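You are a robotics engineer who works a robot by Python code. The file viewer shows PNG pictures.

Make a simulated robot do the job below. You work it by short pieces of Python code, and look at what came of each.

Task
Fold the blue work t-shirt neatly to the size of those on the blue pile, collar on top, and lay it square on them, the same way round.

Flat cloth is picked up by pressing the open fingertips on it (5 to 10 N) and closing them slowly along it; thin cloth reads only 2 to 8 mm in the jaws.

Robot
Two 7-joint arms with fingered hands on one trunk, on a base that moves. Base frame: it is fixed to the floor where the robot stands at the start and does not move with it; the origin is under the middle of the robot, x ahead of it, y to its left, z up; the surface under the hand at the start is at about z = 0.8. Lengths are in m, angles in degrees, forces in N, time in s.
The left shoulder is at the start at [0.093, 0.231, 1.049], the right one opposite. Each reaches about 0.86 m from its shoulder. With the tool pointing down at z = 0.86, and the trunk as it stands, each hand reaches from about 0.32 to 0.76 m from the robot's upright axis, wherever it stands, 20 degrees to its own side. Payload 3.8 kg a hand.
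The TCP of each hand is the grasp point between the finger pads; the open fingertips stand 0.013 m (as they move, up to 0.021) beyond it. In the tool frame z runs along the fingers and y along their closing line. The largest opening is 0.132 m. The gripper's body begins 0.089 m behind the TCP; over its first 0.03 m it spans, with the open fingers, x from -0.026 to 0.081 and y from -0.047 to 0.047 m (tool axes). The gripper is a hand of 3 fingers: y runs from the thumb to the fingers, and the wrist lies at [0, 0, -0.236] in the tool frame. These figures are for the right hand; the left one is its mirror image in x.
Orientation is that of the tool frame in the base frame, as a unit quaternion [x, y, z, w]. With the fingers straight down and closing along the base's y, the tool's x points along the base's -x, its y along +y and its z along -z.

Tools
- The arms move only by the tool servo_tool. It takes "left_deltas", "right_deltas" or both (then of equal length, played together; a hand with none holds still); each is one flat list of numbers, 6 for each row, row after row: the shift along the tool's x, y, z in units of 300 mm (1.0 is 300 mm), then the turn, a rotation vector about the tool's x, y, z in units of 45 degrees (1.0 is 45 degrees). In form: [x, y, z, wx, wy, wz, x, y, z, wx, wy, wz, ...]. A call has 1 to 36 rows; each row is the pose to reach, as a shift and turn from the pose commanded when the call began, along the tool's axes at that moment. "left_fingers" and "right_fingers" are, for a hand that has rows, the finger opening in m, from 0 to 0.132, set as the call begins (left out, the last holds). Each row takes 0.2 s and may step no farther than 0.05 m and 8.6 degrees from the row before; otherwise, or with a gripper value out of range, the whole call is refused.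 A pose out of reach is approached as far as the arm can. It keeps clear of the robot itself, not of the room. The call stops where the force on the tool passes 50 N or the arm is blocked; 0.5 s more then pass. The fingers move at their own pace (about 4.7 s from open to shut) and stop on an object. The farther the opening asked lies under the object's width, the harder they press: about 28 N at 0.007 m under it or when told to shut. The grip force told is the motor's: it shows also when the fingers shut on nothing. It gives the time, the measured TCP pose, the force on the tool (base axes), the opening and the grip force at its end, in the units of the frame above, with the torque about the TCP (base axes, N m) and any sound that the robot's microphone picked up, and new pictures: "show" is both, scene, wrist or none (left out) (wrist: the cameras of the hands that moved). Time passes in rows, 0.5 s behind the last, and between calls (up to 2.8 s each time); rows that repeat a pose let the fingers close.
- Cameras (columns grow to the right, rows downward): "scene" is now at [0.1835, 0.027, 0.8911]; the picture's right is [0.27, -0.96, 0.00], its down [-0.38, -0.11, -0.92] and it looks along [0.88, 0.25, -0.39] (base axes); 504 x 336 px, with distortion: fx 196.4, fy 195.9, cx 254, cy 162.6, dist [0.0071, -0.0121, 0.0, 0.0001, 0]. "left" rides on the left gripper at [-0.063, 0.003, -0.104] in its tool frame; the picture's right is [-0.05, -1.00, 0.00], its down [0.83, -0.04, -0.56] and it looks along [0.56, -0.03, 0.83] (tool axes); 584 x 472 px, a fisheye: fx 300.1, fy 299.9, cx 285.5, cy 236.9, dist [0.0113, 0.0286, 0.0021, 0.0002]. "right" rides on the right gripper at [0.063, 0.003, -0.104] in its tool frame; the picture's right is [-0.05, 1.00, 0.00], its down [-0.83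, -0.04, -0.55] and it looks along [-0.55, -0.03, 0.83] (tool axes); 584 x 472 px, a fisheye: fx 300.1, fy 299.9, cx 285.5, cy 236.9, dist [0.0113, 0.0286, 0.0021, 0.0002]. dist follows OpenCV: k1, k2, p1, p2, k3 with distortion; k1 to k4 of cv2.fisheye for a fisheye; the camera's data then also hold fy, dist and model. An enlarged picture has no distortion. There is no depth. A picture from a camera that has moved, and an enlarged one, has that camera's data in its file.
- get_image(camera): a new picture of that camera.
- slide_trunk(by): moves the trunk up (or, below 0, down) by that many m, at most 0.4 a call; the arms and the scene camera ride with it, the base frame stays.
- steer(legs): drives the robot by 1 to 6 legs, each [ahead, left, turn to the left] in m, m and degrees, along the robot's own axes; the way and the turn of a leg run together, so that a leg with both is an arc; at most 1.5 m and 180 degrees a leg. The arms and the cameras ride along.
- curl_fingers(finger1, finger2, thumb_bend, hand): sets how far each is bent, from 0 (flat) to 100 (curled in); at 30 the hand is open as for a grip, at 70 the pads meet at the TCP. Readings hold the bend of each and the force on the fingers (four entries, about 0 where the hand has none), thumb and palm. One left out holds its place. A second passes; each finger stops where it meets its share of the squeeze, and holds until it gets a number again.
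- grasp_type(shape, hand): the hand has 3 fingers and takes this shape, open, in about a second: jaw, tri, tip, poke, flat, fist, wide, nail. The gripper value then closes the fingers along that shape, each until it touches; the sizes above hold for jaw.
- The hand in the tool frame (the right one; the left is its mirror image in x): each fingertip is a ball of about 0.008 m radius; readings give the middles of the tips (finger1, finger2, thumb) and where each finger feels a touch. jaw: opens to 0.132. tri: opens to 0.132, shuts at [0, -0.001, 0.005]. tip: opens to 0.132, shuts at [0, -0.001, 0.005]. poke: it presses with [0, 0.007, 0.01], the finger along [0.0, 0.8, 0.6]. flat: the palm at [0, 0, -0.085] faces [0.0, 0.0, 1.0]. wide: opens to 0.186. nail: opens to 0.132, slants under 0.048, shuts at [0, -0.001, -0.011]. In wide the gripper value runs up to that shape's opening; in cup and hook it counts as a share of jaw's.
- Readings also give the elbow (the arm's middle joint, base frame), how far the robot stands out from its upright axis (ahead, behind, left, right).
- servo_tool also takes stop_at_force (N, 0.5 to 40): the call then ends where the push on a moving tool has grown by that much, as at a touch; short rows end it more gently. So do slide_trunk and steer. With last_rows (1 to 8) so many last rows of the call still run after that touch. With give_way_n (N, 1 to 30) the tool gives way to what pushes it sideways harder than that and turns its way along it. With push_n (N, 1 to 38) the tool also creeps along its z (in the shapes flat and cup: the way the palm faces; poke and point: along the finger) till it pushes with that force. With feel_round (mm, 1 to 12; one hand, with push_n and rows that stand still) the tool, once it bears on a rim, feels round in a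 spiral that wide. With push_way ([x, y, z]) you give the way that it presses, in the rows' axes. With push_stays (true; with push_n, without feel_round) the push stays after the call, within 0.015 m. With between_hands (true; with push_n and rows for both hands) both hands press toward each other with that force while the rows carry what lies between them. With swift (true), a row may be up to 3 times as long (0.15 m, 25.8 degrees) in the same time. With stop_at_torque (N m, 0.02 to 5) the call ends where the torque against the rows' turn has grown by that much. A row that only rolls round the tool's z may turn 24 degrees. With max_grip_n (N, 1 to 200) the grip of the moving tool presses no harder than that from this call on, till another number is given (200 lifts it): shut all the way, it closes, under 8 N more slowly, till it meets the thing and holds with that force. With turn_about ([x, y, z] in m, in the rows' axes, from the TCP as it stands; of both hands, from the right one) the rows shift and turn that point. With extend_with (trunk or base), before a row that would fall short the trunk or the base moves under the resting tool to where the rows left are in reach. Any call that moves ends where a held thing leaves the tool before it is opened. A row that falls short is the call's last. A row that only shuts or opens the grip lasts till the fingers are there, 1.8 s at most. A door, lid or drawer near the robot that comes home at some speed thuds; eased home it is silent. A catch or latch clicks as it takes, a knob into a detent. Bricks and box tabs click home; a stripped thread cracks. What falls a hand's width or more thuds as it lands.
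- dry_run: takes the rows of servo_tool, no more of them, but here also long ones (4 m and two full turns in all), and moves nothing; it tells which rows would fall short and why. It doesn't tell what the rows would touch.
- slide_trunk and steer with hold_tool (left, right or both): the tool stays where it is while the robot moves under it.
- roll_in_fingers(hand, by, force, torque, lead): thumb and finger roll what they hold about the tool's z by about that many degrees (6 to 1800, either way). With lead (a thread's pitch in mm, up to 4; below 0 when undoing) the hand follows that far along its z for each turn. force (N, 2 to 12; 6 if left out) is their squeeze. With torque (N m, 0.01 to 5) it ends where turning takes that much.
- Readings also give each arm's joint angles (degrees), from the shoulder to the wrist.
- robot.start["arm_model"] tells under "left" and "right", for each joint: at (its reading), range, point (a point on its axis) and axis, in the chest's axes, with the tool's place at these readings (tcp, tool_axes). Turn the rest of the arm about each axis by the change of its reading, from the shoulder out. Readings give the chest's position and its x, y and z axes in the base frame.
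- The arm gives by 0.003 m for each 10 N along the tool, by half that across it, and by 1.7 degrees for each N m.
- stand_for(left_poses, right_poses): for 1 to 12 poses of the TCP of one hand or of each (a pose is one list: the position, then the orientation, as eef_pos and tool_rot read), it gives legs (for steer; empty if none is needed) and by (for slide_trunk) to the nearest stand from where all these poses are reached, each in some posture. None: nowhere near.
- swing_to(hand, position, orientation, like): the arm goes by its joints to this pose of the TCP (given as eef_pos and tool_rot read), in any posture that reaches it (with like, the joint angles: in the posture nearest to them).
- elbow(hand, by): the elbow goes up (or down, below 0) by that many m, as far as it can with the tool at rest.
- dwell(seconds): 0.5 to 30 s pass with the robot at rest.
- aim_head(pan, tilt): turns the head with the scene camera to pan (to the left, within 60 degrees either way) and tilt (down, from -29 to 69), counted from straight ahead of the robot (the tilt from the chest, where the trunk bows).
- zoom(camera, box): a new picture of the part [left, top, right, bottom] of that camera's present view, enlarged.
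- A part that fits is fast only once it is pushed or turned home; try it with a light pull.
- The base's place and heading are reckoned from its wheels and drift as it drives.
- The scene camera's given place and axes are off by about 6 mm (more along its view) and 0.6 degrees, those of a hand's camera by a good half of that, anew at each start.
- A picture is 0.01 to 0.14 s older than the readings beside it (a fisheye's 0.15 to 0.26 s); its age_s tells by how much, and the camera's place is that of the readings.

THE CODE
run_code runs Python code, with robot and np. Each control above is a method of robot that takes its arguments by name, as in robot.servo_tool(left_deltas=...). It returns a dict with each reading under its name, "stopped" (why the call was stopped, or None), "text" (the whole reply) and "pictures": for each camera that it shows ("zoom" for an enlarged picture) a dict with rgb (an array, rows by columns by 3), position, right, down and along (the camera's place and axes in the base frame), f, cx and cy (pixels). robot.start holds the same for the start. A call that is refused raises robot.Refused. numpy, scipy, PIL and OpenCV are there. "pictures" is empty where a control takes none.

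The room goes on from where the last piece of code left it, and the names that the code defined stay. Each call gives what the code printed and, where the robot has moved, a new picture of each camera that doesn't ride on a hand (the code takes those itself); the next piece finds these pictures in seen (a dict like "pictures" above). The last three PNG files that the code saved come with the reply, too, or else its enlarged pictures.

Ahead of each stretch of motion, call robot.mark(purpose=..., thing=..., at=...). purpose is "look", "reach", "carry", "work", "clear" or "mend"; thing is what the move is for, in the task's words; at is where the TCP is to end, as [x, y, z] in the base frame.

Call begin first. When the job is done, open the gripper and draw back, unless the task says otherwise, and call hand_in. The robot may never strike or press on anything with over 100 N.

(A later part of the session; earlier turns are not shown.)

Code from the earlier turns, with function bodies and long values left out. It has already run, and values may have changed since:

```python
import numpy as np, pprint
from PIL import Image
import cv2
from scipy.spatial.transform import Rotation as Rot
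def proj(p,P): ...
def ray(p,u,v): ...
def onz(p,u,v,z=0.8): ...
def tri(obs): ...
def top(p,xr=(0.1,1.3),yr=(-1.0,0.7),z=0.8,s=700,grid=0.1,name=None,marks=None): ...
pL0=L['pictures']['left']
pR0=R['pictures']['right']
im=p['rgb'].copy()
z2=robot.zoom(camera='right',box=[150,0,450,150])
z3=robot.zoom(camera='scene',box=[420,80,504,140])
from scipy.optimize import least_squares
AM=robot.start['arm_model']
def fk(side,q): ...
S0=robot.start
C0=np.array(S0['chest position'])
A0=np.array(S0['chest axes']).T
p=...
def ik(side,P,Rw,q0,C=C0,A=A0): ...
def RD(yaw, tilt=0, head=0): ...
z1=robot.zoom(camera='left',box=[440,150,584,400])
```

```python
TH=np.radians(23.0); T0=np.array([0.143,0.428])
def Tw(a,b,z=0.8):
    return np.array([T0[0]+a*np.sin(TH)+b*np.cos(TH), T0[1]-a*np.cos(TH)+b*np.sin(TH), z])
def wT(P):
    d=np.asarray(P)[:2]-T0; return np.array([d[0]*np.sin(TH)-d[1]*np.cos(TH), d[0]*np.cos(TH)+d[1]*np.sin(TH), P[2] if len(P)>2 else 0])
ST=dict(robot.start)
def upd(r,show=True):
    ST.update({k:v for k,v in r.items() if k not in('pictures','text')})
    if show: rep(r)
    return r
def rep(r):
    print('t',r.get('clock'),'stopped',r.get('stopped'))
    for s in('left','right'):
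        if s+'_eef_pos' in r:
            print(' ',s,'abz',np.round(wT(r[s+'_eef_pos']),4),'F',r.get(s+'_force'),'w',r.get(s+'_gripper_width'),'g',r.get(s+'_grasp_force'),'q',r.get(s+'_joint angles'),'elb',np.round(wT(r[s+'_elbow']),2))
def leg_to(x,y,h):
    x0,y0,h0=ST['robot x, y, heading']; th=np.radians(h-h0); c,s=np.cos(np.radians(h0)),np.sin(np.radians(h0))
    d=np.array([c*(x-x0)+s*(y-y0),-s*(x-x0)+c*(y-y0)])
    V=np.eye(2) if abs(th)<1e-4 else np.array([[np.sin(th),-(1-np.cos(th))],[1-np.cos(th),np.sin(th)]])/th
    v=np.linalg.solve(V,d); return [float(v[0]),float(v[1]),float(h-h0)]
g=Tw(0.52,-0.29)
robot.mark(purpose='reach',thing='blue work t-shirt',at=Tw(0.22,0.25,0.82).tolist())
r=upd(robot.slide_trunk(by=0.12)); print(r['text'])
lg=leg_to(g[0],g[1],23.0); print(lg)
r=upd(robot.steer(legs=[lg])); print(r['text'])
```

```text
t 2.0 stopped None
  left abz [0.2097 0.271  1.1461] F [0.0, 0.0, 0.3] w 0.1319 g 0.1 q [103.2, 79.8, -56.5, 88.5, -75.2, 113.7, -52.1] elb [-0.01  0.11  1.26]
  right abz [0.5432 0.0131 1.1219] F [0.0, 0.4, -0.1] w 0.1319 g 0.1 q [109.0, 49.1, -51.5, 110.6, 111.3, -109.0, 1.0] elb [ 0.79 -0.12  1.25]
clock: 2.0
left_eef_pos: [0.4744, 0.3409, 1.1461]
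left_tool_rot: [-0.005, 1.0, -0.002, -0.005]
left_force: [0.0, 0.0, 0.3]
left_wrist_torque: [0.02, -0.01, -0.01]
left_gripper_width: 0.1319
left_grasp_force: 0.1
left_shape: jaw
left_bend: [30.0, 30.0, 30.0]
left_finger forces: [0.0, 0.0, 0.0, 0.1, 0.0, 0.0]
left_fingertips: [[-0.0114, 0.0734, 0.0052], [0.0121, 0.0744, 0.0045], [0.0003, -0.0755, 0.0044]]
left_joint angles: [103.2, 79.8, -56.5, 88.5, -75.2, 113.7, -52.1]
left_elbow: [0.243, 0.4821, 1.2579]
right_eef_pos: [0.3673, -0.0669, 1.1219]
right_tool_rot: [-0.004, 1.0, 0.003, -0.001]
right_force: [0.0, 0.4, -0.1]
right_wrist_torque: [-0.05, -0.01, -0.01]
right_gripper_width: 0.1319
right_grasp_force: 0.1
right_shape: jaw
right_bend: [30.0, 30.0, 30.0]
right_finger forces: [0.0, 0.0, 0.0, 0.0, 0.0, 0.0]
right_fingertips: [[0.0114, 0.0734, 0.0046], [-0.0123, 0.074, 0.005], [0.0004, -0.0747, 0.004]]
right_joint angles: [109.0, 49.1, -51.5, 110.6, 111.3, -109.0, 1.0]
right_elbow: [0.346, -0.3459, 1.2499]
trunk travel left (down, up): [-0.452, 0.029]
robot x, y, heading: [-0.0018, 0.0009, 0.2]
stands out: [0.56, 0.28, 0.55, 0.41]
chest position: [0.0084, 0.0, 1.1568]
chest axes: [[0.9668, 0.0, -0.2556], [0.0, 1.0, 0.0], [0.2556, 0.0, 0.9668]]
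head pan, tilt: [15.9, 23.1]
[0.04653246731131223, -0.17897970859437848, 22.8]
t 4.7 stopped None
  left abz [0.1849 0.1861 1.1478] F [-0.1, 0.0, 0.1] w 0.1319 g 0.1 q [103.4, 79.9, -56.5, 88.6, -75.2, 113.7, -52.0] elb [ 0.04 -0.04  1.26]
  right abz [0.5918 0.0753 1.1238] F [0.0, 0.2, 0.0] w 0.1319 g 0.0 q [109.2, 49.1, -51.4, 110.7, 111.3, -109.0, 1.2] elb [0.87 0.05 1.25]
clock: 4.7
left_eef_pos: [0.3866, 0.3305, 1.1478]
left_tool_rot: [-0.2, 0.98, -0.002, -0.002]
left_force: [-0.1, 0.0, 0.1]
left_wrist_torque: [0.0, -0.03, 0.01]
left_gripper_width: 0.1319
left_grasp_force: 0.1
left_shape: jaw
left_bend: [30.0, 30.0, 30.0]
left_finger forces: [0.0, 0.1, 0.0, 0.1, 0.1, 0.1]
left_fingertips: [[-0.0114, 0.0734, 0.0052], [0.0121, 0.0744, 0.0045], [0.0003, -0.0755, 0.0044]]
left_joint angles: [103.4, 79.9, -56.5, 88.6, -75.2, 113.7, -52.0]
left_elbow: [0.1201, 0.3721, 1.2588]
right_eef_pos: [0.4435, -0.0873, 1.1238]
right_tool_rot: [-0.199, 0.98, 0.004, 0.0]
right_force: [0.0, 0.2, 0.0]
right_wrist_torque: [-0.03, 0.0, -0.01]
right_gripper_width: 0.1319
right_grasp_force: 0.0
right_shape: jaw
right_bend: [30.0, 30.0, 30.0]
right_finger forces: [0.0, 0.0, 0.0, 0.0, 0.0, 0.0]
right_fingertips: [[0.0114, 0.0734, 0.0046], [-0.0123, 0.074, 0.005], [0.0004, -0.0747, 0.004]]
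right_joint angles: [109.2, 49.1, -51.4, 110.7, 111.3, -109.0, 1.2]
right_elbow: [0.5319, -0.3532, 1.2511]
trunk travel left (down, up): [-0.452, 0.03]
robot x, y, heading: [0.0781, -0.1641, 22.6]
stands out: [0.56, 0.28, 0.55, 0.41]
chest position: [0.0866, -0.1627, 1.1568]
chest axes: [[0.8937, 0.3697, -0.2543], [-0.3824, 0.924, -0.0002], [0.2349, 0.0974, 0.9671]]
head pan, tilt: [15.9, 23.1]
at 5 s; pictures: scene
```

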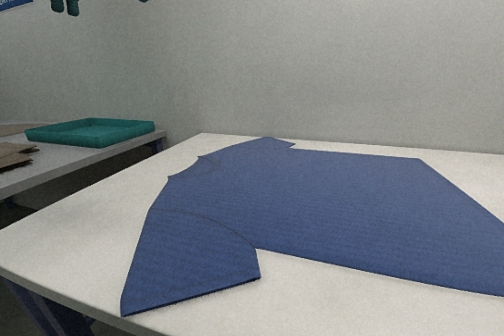

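```python
def topT(p,ar=(-0.05,1.6),br=(-0.1,0.85),z=0.8,s=700,grid=0.1,name=None,marks=None,gain=1.0):
    H=int((br[1]-br[0])*s);W=int((ar[1]-ar[0])*s)
    B=(br[1]-np.arange(H)/s)[:,None];Aa=(ar[0]+np.arange(W)/s)[None,:]
    P=np.stack(np.broadcast_arrays(T0[0]+Aa*np.sin(TH)+B*np.cos(TH),T0[1]-Aa*np.cos(TH)+B*np.sin(TH),z),-1)
    u,v,ok=proj(p,P); u=np.where(ok,u,-10);v=np.where(ok,v,-10)
    im=cv2.remap(np.ascontiguousarray(p['rgb']),u.astype('f4'),v.astype('f4'),cv2.INTER_CUBIC)
    im=np.clip(im*gain,0,255).astype('u1')
    if grid:
        ov=im.copy();tx=[]
        for x in np.arange(np.ceil(br[0]/grid-1e-6)*grid,br[1]+1e-6,grid):
            r=int(round((br[1]-x)*s));cv2.line(ov,(0,r),(W,r),(255,255,0),1);tx.append(('%.2f'%x,(2,r-2)))
        for y in np.arange(np.ceil(ar[0]/grid-1e-6)*grid,ar[1]+1e-6,grid):
            c=int(round((y-ar[0])*s));cv2.line(ov,(c,0),(c,H),(255,255,0),1);tx.append(('%.2f'%y,(c+2,12)))
        im=cv2.addWeighted(im,0.7,ov,0.3,0)
        for t,o in tx: cv2.putText(im,t,o,0,0.4,(255,0,0),1)
    if marks is not None:
        for m in marks: cv2.circle(im,(int(round((m[0]-ar[0])*s)),int(round((br[1]-m[1])*s))),4,(255,0,0),1)
    if name: Image.fromarray(im).save(name)
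    return im
def pic(c): return robot.get_image(camera=c)['pictures'][c]
def zm(c,box): return robot.zoom(camera=c,box=list(box))['pictures']['zoom']
def sv(p,name,k=1,gain=1.0):
    im=Image.fromarray(np.clip(p['rgb']*gain,0,255).astype('u1')); im.resize((int(im.width*k),int(im.height*k)),Image.LANCZOS).save(name)
pS1=seen['scene']; zS1=zm('scene',(100,120,340,336))
pL1=pic('left');pR1=pic('right')
robot.mark(purpose='look',thing='blue pile',at=list(ST['right_eef_pos']))
r=upd(robot.aim_head(pan=-35,tilt=18),False); pS2=r['pictures']['scene']
print(pS2['position'],wT(pS2['position']))
sv(pR1,'r.png',2); topT(pR1,name='tR.png'); topT(pS2,name='tS.png')
```

```text
[ 0.2749 -0.1464  1.044 ] [ 0.58027542 -0.10302137  1.044     ]
at 6 s; pictures: scene, r.png, tR.png, tS.png
```

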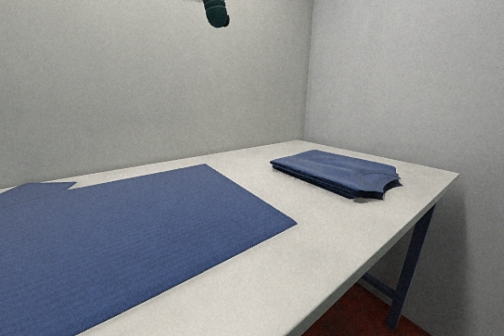

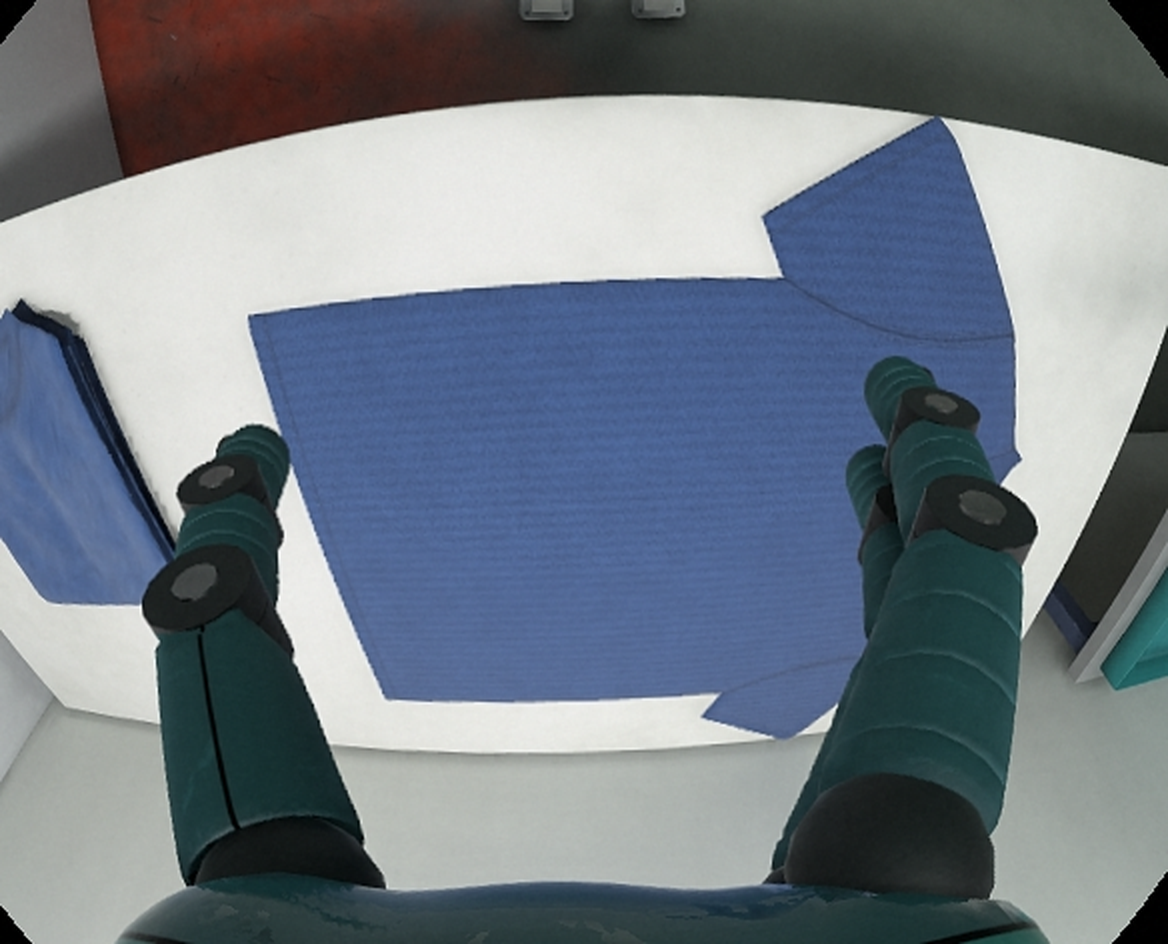

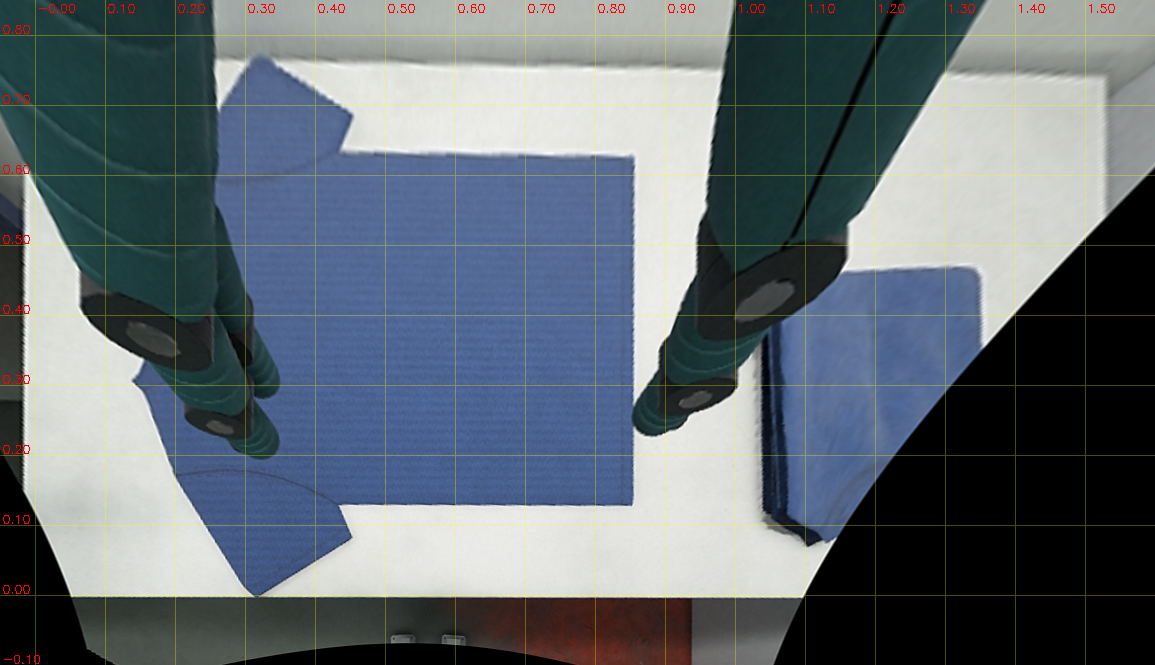

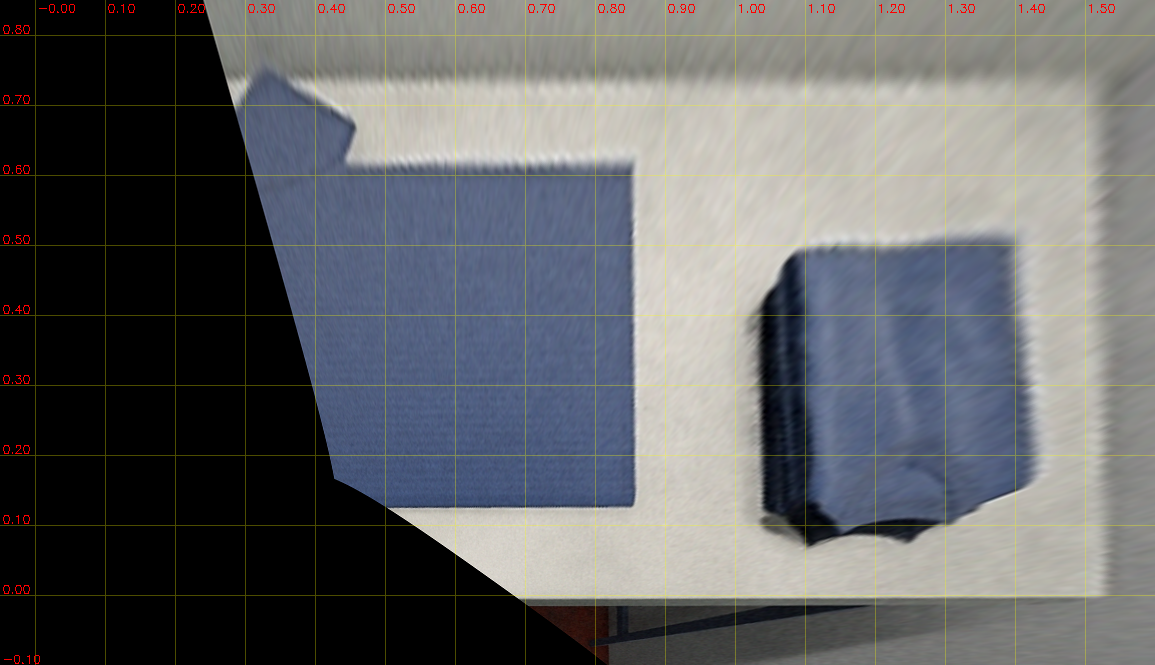

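```python
zP=zm('scene',(260,130,420,220)); sv(zP,'z0.png',2,1.3)
zPR=zm('right',(0,135,110,315)); sv(zPR,'z1.png',1.5,1.2)
ims=[]
for z in(0.825,0.835):
    ims.append(np.hstack([topT(p,(0.95,1.45),(0.0,0.55),z,s=900,grid=0.05,gain=1.3) for p in (zP,zPR)]))
Image.fromarray(np.vstack(ims)).save('z2.png')
```

```text
at 6 s; pictures: z0.png, z1.png, z2.png
```

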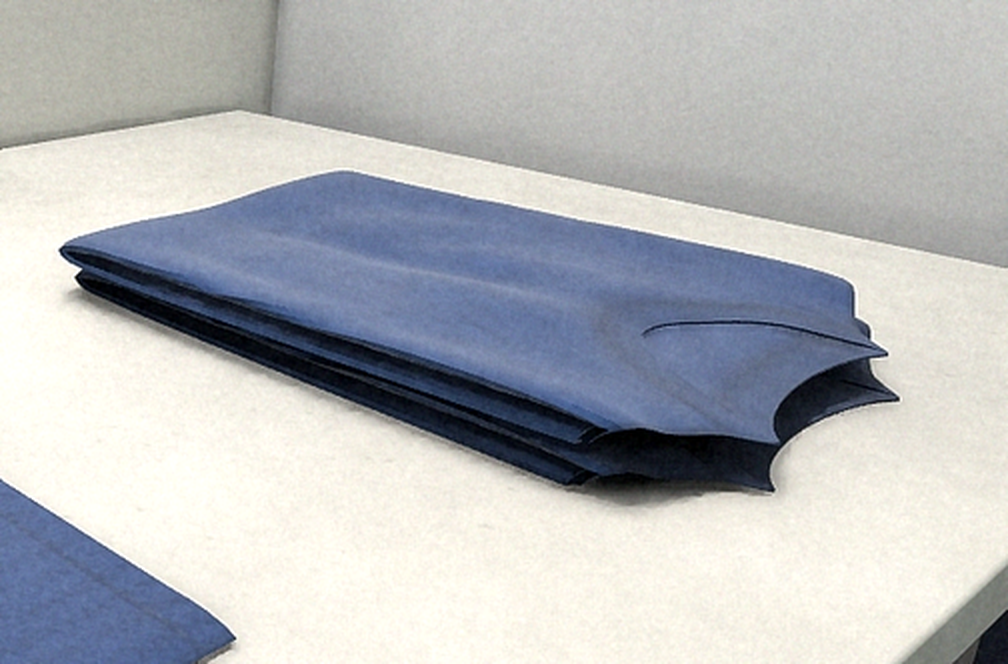

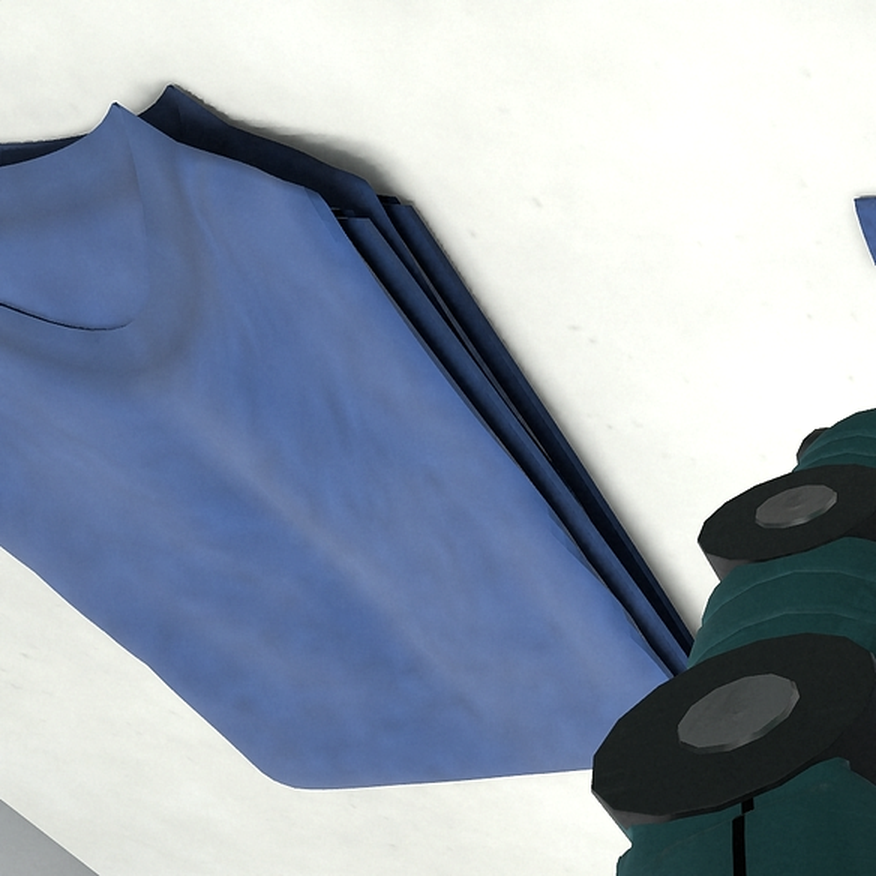

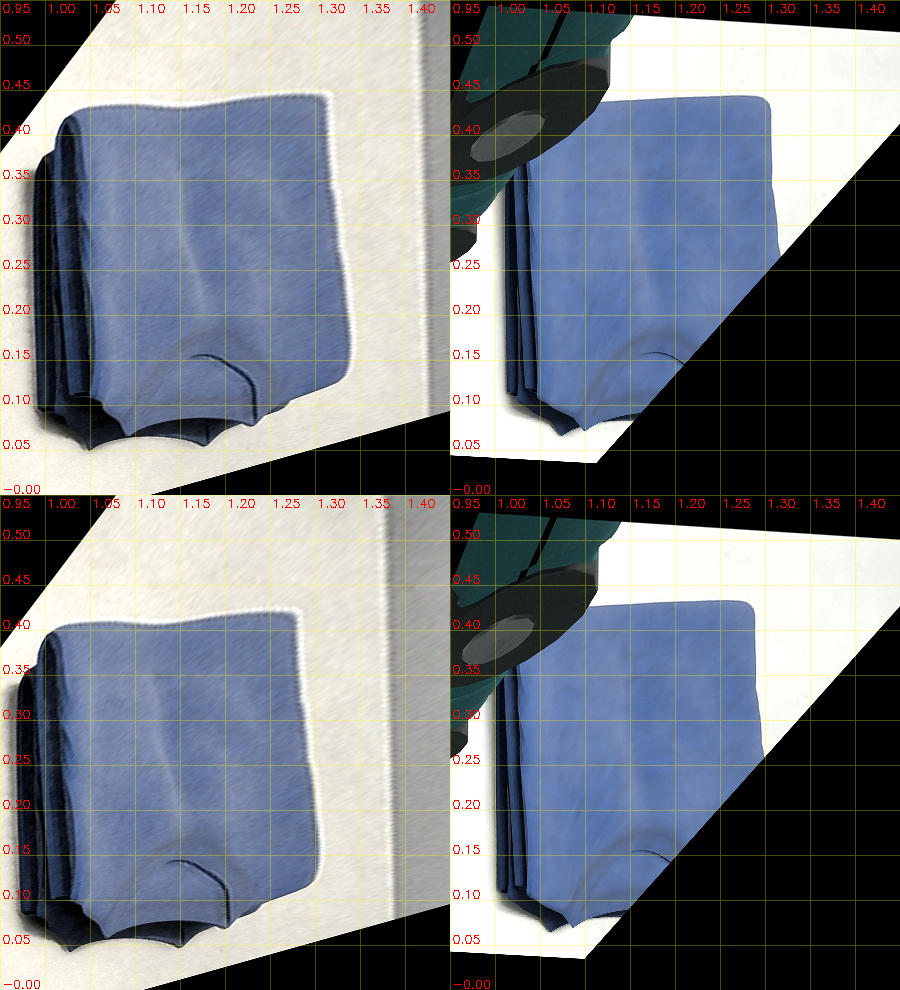

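```python
topT(pL1,(0.05,0.65),(-0.05,0.5),0.803,s=1500,grid=0.05,name='z0.png')
topT(pR1,(0.05,0.95),(-0.05,0.8),0.803,s=1200,grid=0.05,name='z1.png')
topT(pS1,(0.05,0.95),(-0.05,0.8),0.803,s=1200,grid=0.05,name='z2.png',gain=1.4)
```

```text
at 6 s; pictures: z0.png, z1.png, z2.png
```

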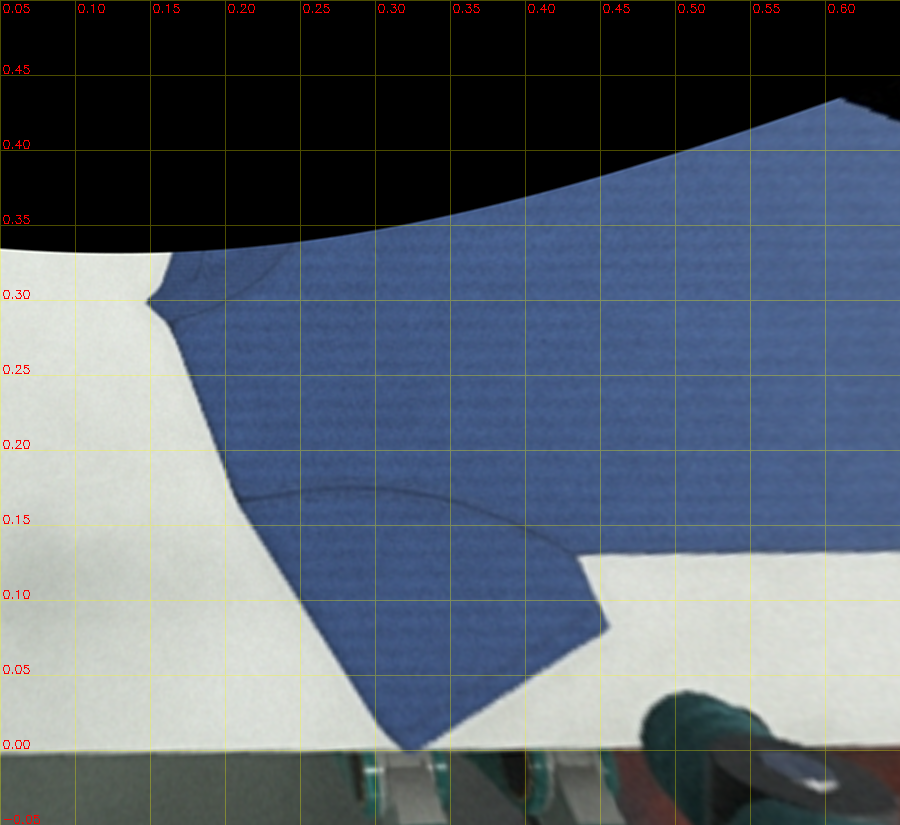

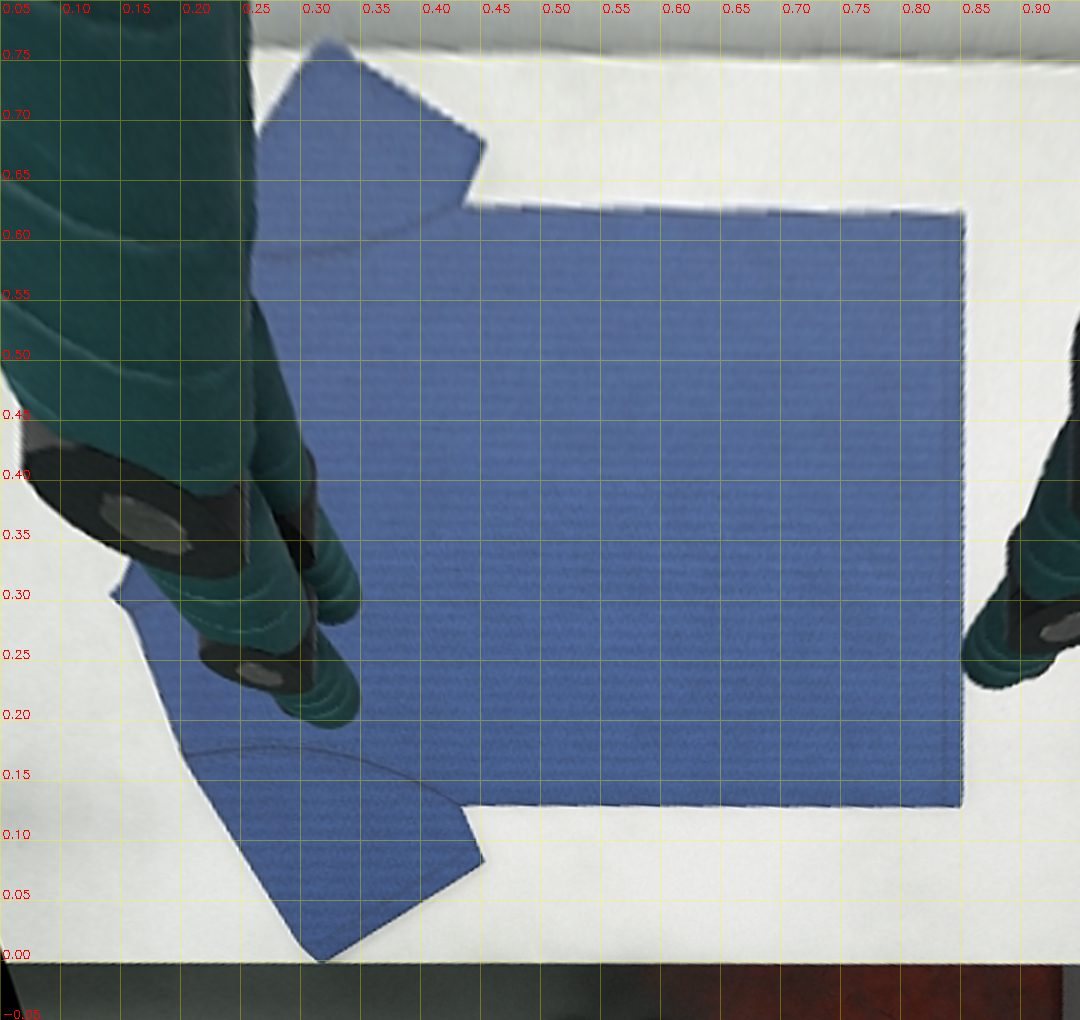

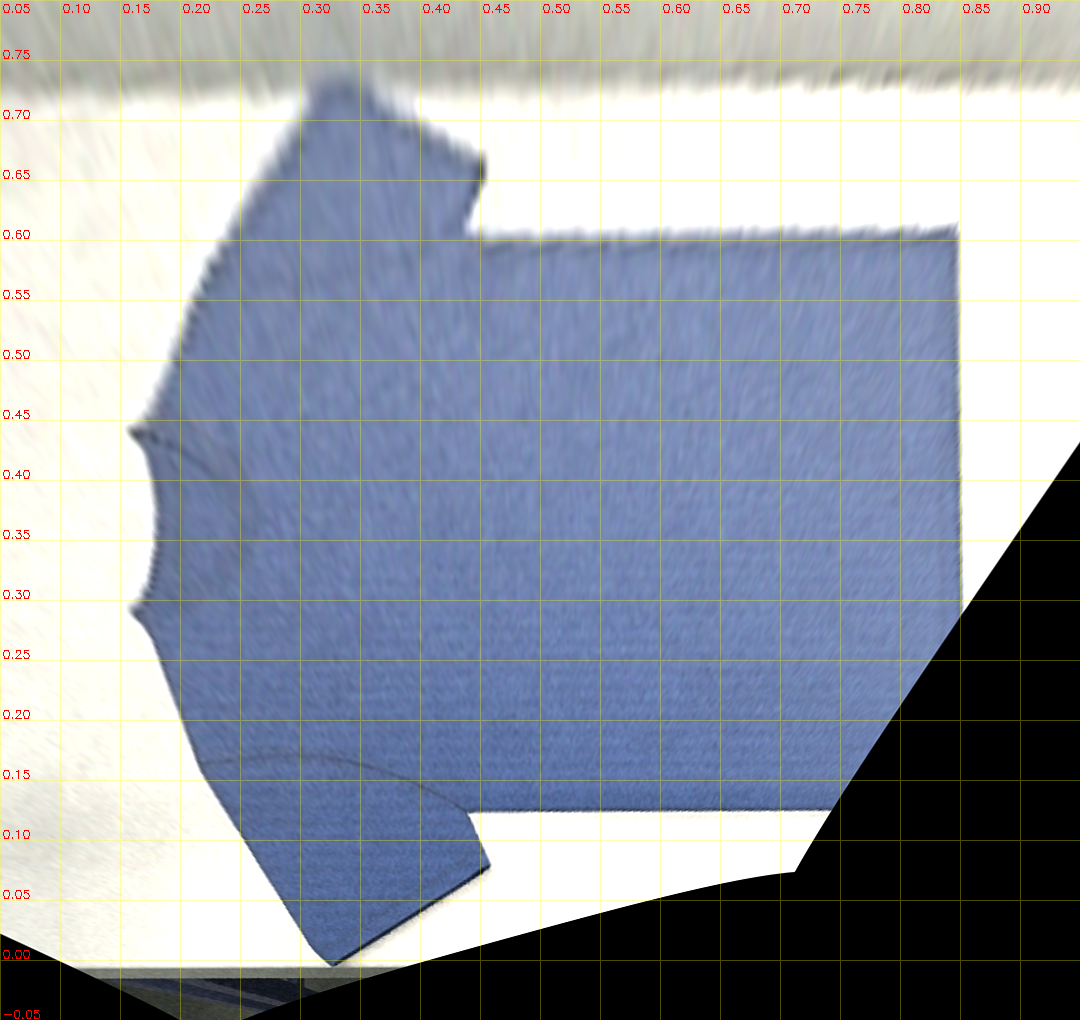

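```python
ims=[topT(p,(0.95,1.45),(0.0,0.55),0.826,s=1100,grid=0.05,gain=1.1) for p in (pR0,pR1)]
Image.fromarray(np.hstack(ims)).save('z2.png')
def CH():
    return np.array(ST['chest position']),np.array(ST['chest axes']).T
C,A=CH()
for side,a,yaws in(('left',0.215,(90,)),('right',0.83,(90,-90))):
  for yaw in yaws:
    q=np.array(ST[side+'_joint angles'])
    for b,z,t in((0.24,0.9,0),(0.24,0.815,0),(0.3,0.95,5),(0.36,1.09,15),(0.25,0.97,20),(0.10,0.83,30),(0.10,0.83,45),(0.37,0.815,0),(0.11,1.09,0),(0.37,0.83,-15)):
        q,e,ea=ik(side,Tw(a,b,z),RD(yaw,t,23),q,C,A); print(side,yaw,b,z,t,np.round(q),round(e,1),round(ea,1))
```

```text
left 90 0.24 0.9 0 [ 83.  70. -67.  89. -90.  85.  38.] 0.0 0.0
left 90 0.24 0.815 0 [ 76.  65. -70.  86. -95.  77.  38.] 0.0 0.0
left 90 0.3 0.95 5 [ 88.  65. -64.  77. -92.  88.  33.] 0.0 0.0
left 90 0.36 1.09 15 [102.  61. -60.  63. -95.  94.  25.] 0.0 0.0
left 90 0.25 0.97 20 [  82.   81.  -61.  108. -100.   76.   49.] 0.0 0.0
left 90 0.1 0.83 30 [  51.   92.  -66.  141. -146.   60.   83.] 0.0 0.0
left 90 0.1 0.83 45 [  -4.   34.    2.  141. -161.   74.   25.] 4.9 1.2
left 90 0.37 0.815 0 [  83.   27.  -11.   19. -150.   88.   -2.] 0.0 0.0
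left 90 0.11 1.09 0 [ 134.   93. -102.  115.  -64.   90.   46.] 0.0 0.0
left 90 0.37 0.83 -15 [ 94.  30. -93.  11. -70.  86.  -1.] 23.8 8.1
right 90 0.24 0.9 0 [  82.   68.  -65.   88.   89.  -87. -142.] 0.0 0.0
right 90 0.24 0.815 0 [  76.   63.  -68.   84.   84.  -78. -143.] 0.0 0.0
right 90 0.3 0.95 5 [  88.   62.  -62.   76.   86.  -90. -148.] 0.0 0.0
right 90 0.36 1.09 15 [ 101.   58.  -57.   61.   82.  -95. -156.] 0.0 0.0
right 90 0.25 0.97 20 [  80.   78.  -57.  107.   79.  -78. -132.] 0.0 0.0
right 90 0.1 0.83 30 [  47.   90.  -61.  140.   35.  -61. -100.] 0.0 0.0
right 90 0.1 0.83 45 [  -2.   35.   -0.  141.   17.  -75. -154.] 2.8 0.3
right 90 0.37 0.815 0 [  88.   38.  -75.   31.   90.  -77. -169.] 5.1 1.9
right 90 0.11 1.09 0 [ 103.   90.  -64.  113.  111. -100. -130.] 0.0 0.0
right 90 0.37 0.83 -15 [  91.   35.  -75.   26.   90.  -86. -169.] 27.8 9.9
right -90 0.24 0.9 0 [ 81.  67. -64.  88.  88. -87.  38.] 0.0 0.0
right -90 0.24 0.815 0 [ 75.  63. -67.  84.  83. -79.  37.] 0.0 0.0
right -90 0.3 0.95 5 [ 88.  62. -62.  76.  86. -90.  32.] 0.0 0.0
right -90 0.36 1.09 15 [101.  58. -58.  61.  82. -95.  24.] 0.0 0.0
right -90 0.25 0.97 20 [ 80.  79. -57. 107.  79. -78.  48.] 0.0 0.0
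right -90 0.1 0.83 30 [ 48.  90. -61. 140.  35. -61.  81.] 0.0 0.0
right -90 0.1 0.83 45 [ -2.  35.  -0. 141.  17. -75.  26.] 2.8 0.3
right -90 0.37 0.815 0 [ 87.  25.  -9.  11.  28. -84.  -4.] 1.1 0.4
right -90 0.11 1.09 0 [ 141.   91. -111.  114.  117.  -88.   44.] 0.0 0.0
right -90 0.37 0.83 -15 [ 95.  29. -99.  11. 115. -85.  -1.] 25.6 8.6
at 6 s; pictures: z2.png
```

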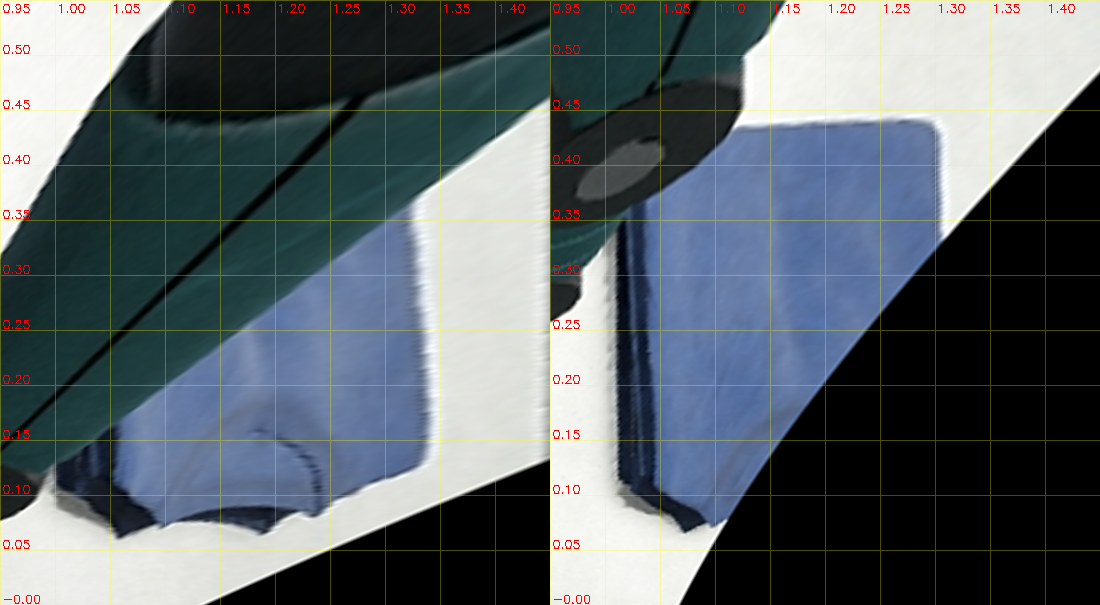

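```python
from scipy.spatial.transform import Slerp
def cur(side): return np.array(ST[side+'_eef_pos']),Rot.from_quat(ST[side+'_tool_rot']).as_matrix()
def rows_of(side,poses,start=None):
    p0,R0=start or cur(side); out=[]; pp,Rp=p0,R0
    for P,Rm in poses:
        assert np.linalg.norm(P-pp)<0.0499,('step',np.linalg.norm(P-pp))
        assert Rot.from_matrix(Rp.T@Rm).magnitude()<np.radians(8.55),('turn',np.degrees(Rot.from_matrix(Rp.T@Rm).magnitude()))
        out+=list(R0.T@(P-p0)/0.3)+list(np.degrees(Rot.from_matrix(R0.T@Rm).as_rotvec())/45); pp,Rp=P,Rm
    return [float(x) for x in out]
def ease(n,r=0.25):
    t=(np.arange(n)+0.5)/n; v=np.minimum(1,np.minimum(t,1-t)/r); s=np.cumsum(v); return s/s[-1]
def path(side,wps,n,r=0.25,start=None,knots=None):
    # wps: list of (P,R); smooth curve through them from the present pose
    from scipy.interpolate import PchipInterpolator
    p0,R0=start or cur(side); Ps=np.array([p0]+[w[0] for w in wps]); Rs=Rot.from_matrix([R0]+[w[1] for w in wps])
    if knots is None:
        d=np.linalg.norm(np.diff(Ps,axis=0),axis=1)+0.15*(Rs[:-1].inv()*Rs[1:]).magnitude()+1e-6
        k=np.r_[0,np.cumsum(d)]/d.sum()
    else: k=np.array(knots,float)
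    k[-1]=1.0
    s=np.clip(ease(n,r),0,1); P=PchipInterpolator(k,Ps,axis=0)(s); Rm=Slerp(k,Rs)(s).as_matrix()
    return list(zip(P,Rm))
def move(l=None,r=None,dry=False,**kw):
    a={}
    if l is not None:a['left_deltas']=rows_of('left',l)
    if r is not None:a['right_deltas']=rows_of('right',r)
    if dry:
        x=robot.dry_run(**a); print(x['text']); return x
    return upd(robot.servo_tool(**a,**kw))
HD=23.0
def W(a,b,z,yaw=90,tilt=0): return (Tw(a,b,z),RD(yaw,tilt,HD))
l=path('left',[W(0.215,0.239,0.865)],16); r_=path('right',[W(0.825,0.239,0.865)],16)
move(l,r_,dry=True)
robot.mark(purpose='reach',thing='blue work t-shirt',at=Tw(0.215,0.239,0.815).tolist())
x=move(l,r_,left_fingers=0.07,right_fingers=0.07)
print(x['left_fingertips'],x['right_fingertips'])
x=upd(robot.aim_head(pan=0,tilt=25),False)
pL=pic('left');pR=pic('right')
Image.fromarray(np.hstack([pL['rgb'],pR['rgb']])).save('w.png')
Image.fromarray(np.hstack([topT(pL,(0.1,0.35),(0.1,0.4),0.803,s=2000,grid=0.05,marks=[(0.215,0.239)]),topT(pR,(0.65,0.9),(0.1,0.4),0.803,s=2000,grid=0.05,marks=[(0.825,0.239)])])).save('t.png')
```

```text
every row is in reach
left fingertips at the last pose, as now bent (base frame): [[0.374, 0.306, 0.86], [0.384, 0.283, 0.86], [0.516, 0.353, 0.861]]
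right fingertips at the last pose, as now bent (base frame): [[0.622, -0.278, 0.86], [0.612, -0.256, 0.86], [0.754, -0.209, 0.861]]
t 10.0 stopped None
  left abz [0.2149 0.2389 0.8643] F [-0.3, 0.1, 0.1] w 0.0693 g 0.0 q [85.2, 69.2, -77.1, 88.4, -88.3, 77.2, 38.3] elb [ 0.06 -0.01  1.17]
  right abz [0.8257 0.2384 0.8647] F [-0.1, 0.1, 0.2] w 0.0699 g 0.1 q [79.1, 65.7, -66.3, 87.4, 86.5, -83.1, -141.6] elb [ 0.99 -0.01  1.14]
[[-0.0121, 0.0435, 0.0047], [0.0125, 0.0428, 0.0048], [-0.0004, -0.0436, 0.0035]] [[0.0113, 0.043, 0.0052], [-0.0124, 0.043, 0.0053], [-0.0001, -0.0439, 0.0052]]
at 11 s; pictures: scene, w.png, t.png
```

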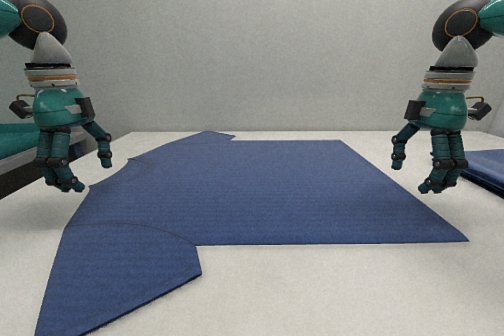

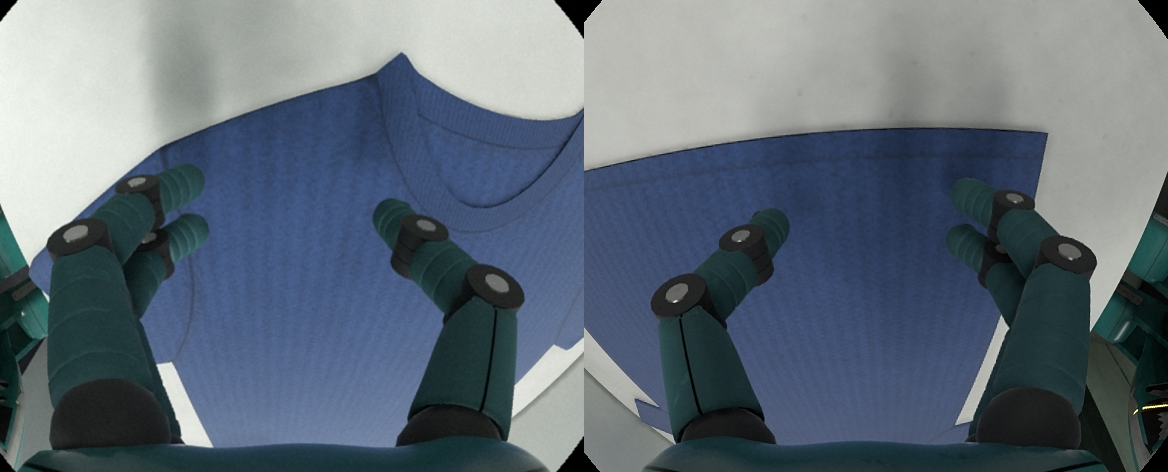

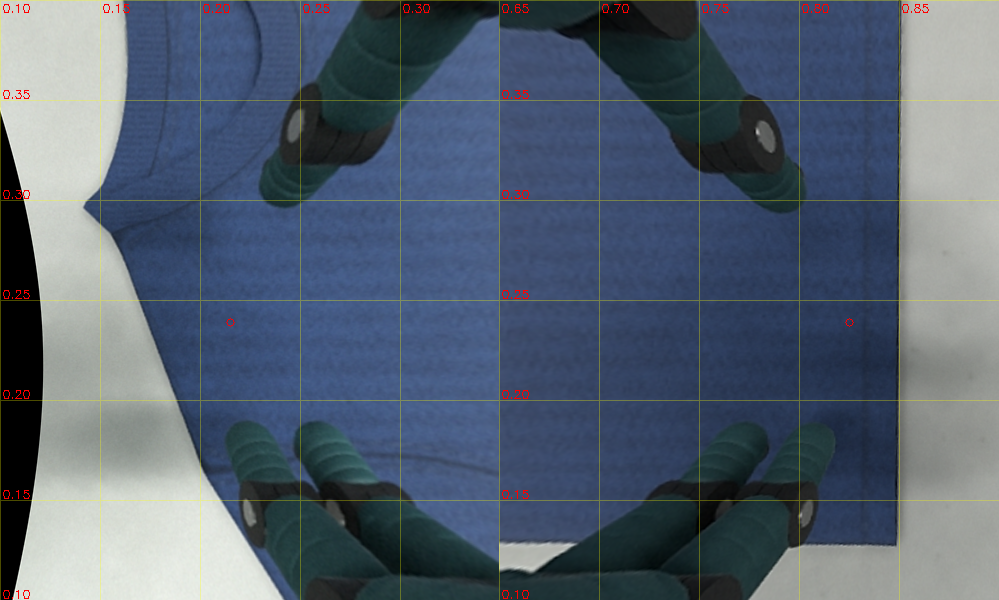

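```python
l=path('left',[W(0.213,0.237,0.821)],5); r_=path('right',[W(0.822,0.237,0.821)],5)
x=move(l,r_)
x=upd(robot.servo_tool(left_deltas=[0.]*6*8,right_deltas=[0.]*6*8,push_n=7))
print(x['text'])
```

```text
t 12.7 stopped None
  left abz [0.2127 0.237  0.8217] F [0.0, 0.1, 0.0] w 0.0693 g 0.0 q [81.4, 67.0, -78.3, 86.6, -90.8, 73.1, 38.4] elb [ 0.06 -0.01  1.14]
  right abz [0.8219 0.2371 0.8207] F [0.1, 0.5, 0.9] w 0.0699 g 0.1 q [75.5, 63.0, -67.5, 85.7, 83.4, -79.1, -141.4] elb [ 0.98 -0.01  1.12]
t 14.5 stopped None
  left abz [0.2131 0.2367 0.8138] F [-0.5, 1.1, 5.6] w 0.0693 g 0.1 q [80.8, 66.2, -78.4, 85.6, -91.0, 72.7, 37.9] elb [ 0.06 -0.    1.14]
  right abz [0.8215 0.2373 0.8197] F [0.4, -0.3, 7.0] w 0.0702 g 0.0 q [75.5, 62.7, -67.4, 85.1, 83.5, -79.3, -141.7] elb [ 0.98 -0.01  1.12]
clock: 14.5
left_eef_pos: [0.4442, 0.3243, 0.8138]
left_tool_rot: [0.835, -0.55, -0.001, 0.002]
left_force: [-0.5, 1.1, 5.6]
left_mean force: [-0.24, 0.59, 4.55]
left_wrist_torque: [-0.1, 0.12, -0.03]
left_gripper_width: 0.0693
left_grasp_force: 0.1
left_shape: jaw
left_bend: [49.0, 49.0, 49.0]
left_finger forces: [0.0, 0.1, 0.0, 0.0, 0.1, 0.1]
left_fingertips: [[-0.0121, 0.0435, 0.0047], [0.0125, 0.0428, 0.0048], [-0.0004, -0.0436, 0.0035]]
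left_joint angles: [80.8, 66.2, -78.4, 85.6, -91.0, 72.7, 37.9]
left_elbow: [0.165, 0.369, 1.141]
right_eef_pos: [0.6824, -0.2355, 0.8197]
right_tool_rot: [0.833, -0.553, -0.001, 0.001]
right_force: [0.4, -0.3, 7.0]
right_mean force: [0.37, -0.03, 6.32]
right_wrist_torque: [-0.03, 0.21, 0.01]
right_gripper_width: 0.0702
right_grasp_force: 0.0
right_shape: jaw
right_bend: [49.0, 49.0, 49.0]
right_finger forces: [0.0, 0.0, 0.0, 0.0, 0.0, 0.0]
right_fingertips: [[0.0113, 0.043, 0.0052], [-0.0124, 0.043, 0.0053], [-0.0003, -0.0441, 0.0042]]
right_joint angles: [75.5, 62.7, -67.4, 85.1, 83.5, -79.3, -141.7]
right_elbow: [0.517, -0.477, 1.115]
left joints allow a turn about the tool's z of: [210.0, -130.0]
right joints allow a turn about the tool's z of: [330.0, -30.0]
trunk travel left (down, up): [-0.452, 0.03]
robot x, y, heading: [0.0782, -0.1642, 22.6]
stands out: [0.6, 0.28, 0.53, 0.52]
chest position: [0.0856, -0.1631, 1.1577]
chest axes: [[0.8946, 0.3702, -0.2502], [-0.3824, 0.924, -0.0001], [0.2312, 0.0958, 0.9682]]
head pan, tilt: [0.0, 25.0]
at 15 s; pictures: scene
```

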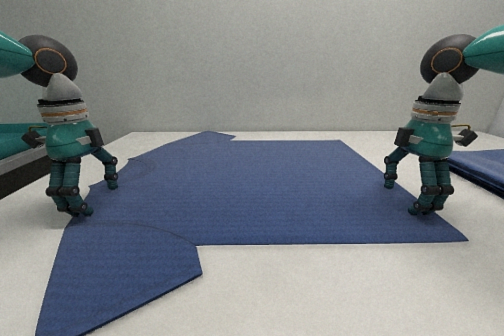

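```python
def rowsrel(side,dP,dR,n,ramp=2):
    # small world shift / world rotation vector (deg) relative to the commanded pose
    p0,R0=cur(side); out=[]
    for i in range(n):
        f=min(1,(i+1)/ramp); out+=list(R0.T@np.array(dP)*f/0.3)+list(R0.T@np.array(dR)*f/45)
    return [float(v) for v in out]
ah=np.array([np.sin(TH),-np.cos(TH),0]); bh=np.array([np.cos(TH),np.sin(TH),0]); zh=np.array([0,0,1.])
robot.mark(purpose='work',thing='blue work t-shirt',at=Tw(0.213,0.237,0.814).tolist())
x=upd(robot.servo_tool(left_deltas=rowsrel('left',[0,0,0],-1.2*ah,15,1),right_deltas=rowsrel('right',[0,0,0],-1.2*ah,15,1),push_n=7,left_fingers=0,right_fingers=0))
for s in('left','right'): print(x[s+'_wrist_torque'],x[s+'_fingertips'],x[s+'_finger forces'],x[s+'_tool_rot'])
def wr(name='w.png',k=1.0,gain=1.2):
    global pL,pR
    pL=pic('left');pR=pic('right'); im=Image.fromarray(np.clip(np.hstack([pL['rgb'],pR['rgb']])*gain,0,255).astype('u1'))
    im.resize((int(im.width*k),int(im.height*k)),Image.LANCZOS).save(name)
def wz(box=(170,110,410,330),name='wz.png',gain=1.5):
    a=zm('left',box);b=zm('right',box); Image.fromarray(np.clip(np.hstack([a['rgb'],b['rgb']])*gain,0,255).astype('u1')).save(name)
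wr();wz()
```

```text
t 18.0 stopped None
  left abz [0.2135 0.237  0.8146] F [-2.1, -1.3, 9.8] w 0.0032 g 15.1 q [81.0, 65.6, -78.3, 84.3, -90.2, 73.5, 37.0] elb [ 0.07 -0.    1.14]
  right abz [0.8217 0.2367 0.8201] F [0.1, 0.7, 5.1] w 0.0014 g 27.5 q [75.7, 62.2, -67.4, 84.1, 84.1, -80.0, -142.3] elb [ 0.98 -0.01  1.12]
[0.03, -0.08, 0.0] [[-0.0117, 0.0034, 0.0054], [0.0118, 0.005, 0.0067], [-0.0002, -0.0174, 0.0043]] [0.0, 0.0, 0.0, 0.0, 0.0, 0.0] [0.834, -0.551, -0.005, 0.009]
[0.04, -0.01, 0.01] [[0.0119, 0.0028, 0.0054], [-0.0122, 0.0029, 0.0049], [0.0002, -0.0146, 0.0038]] [0.0, 0.1, 0.0, 0.0, 0.0, 0.0] [0.833, -0.553, -0.005, 0.006]
at 18 s; pictures: scene, w.png, wz.png
```

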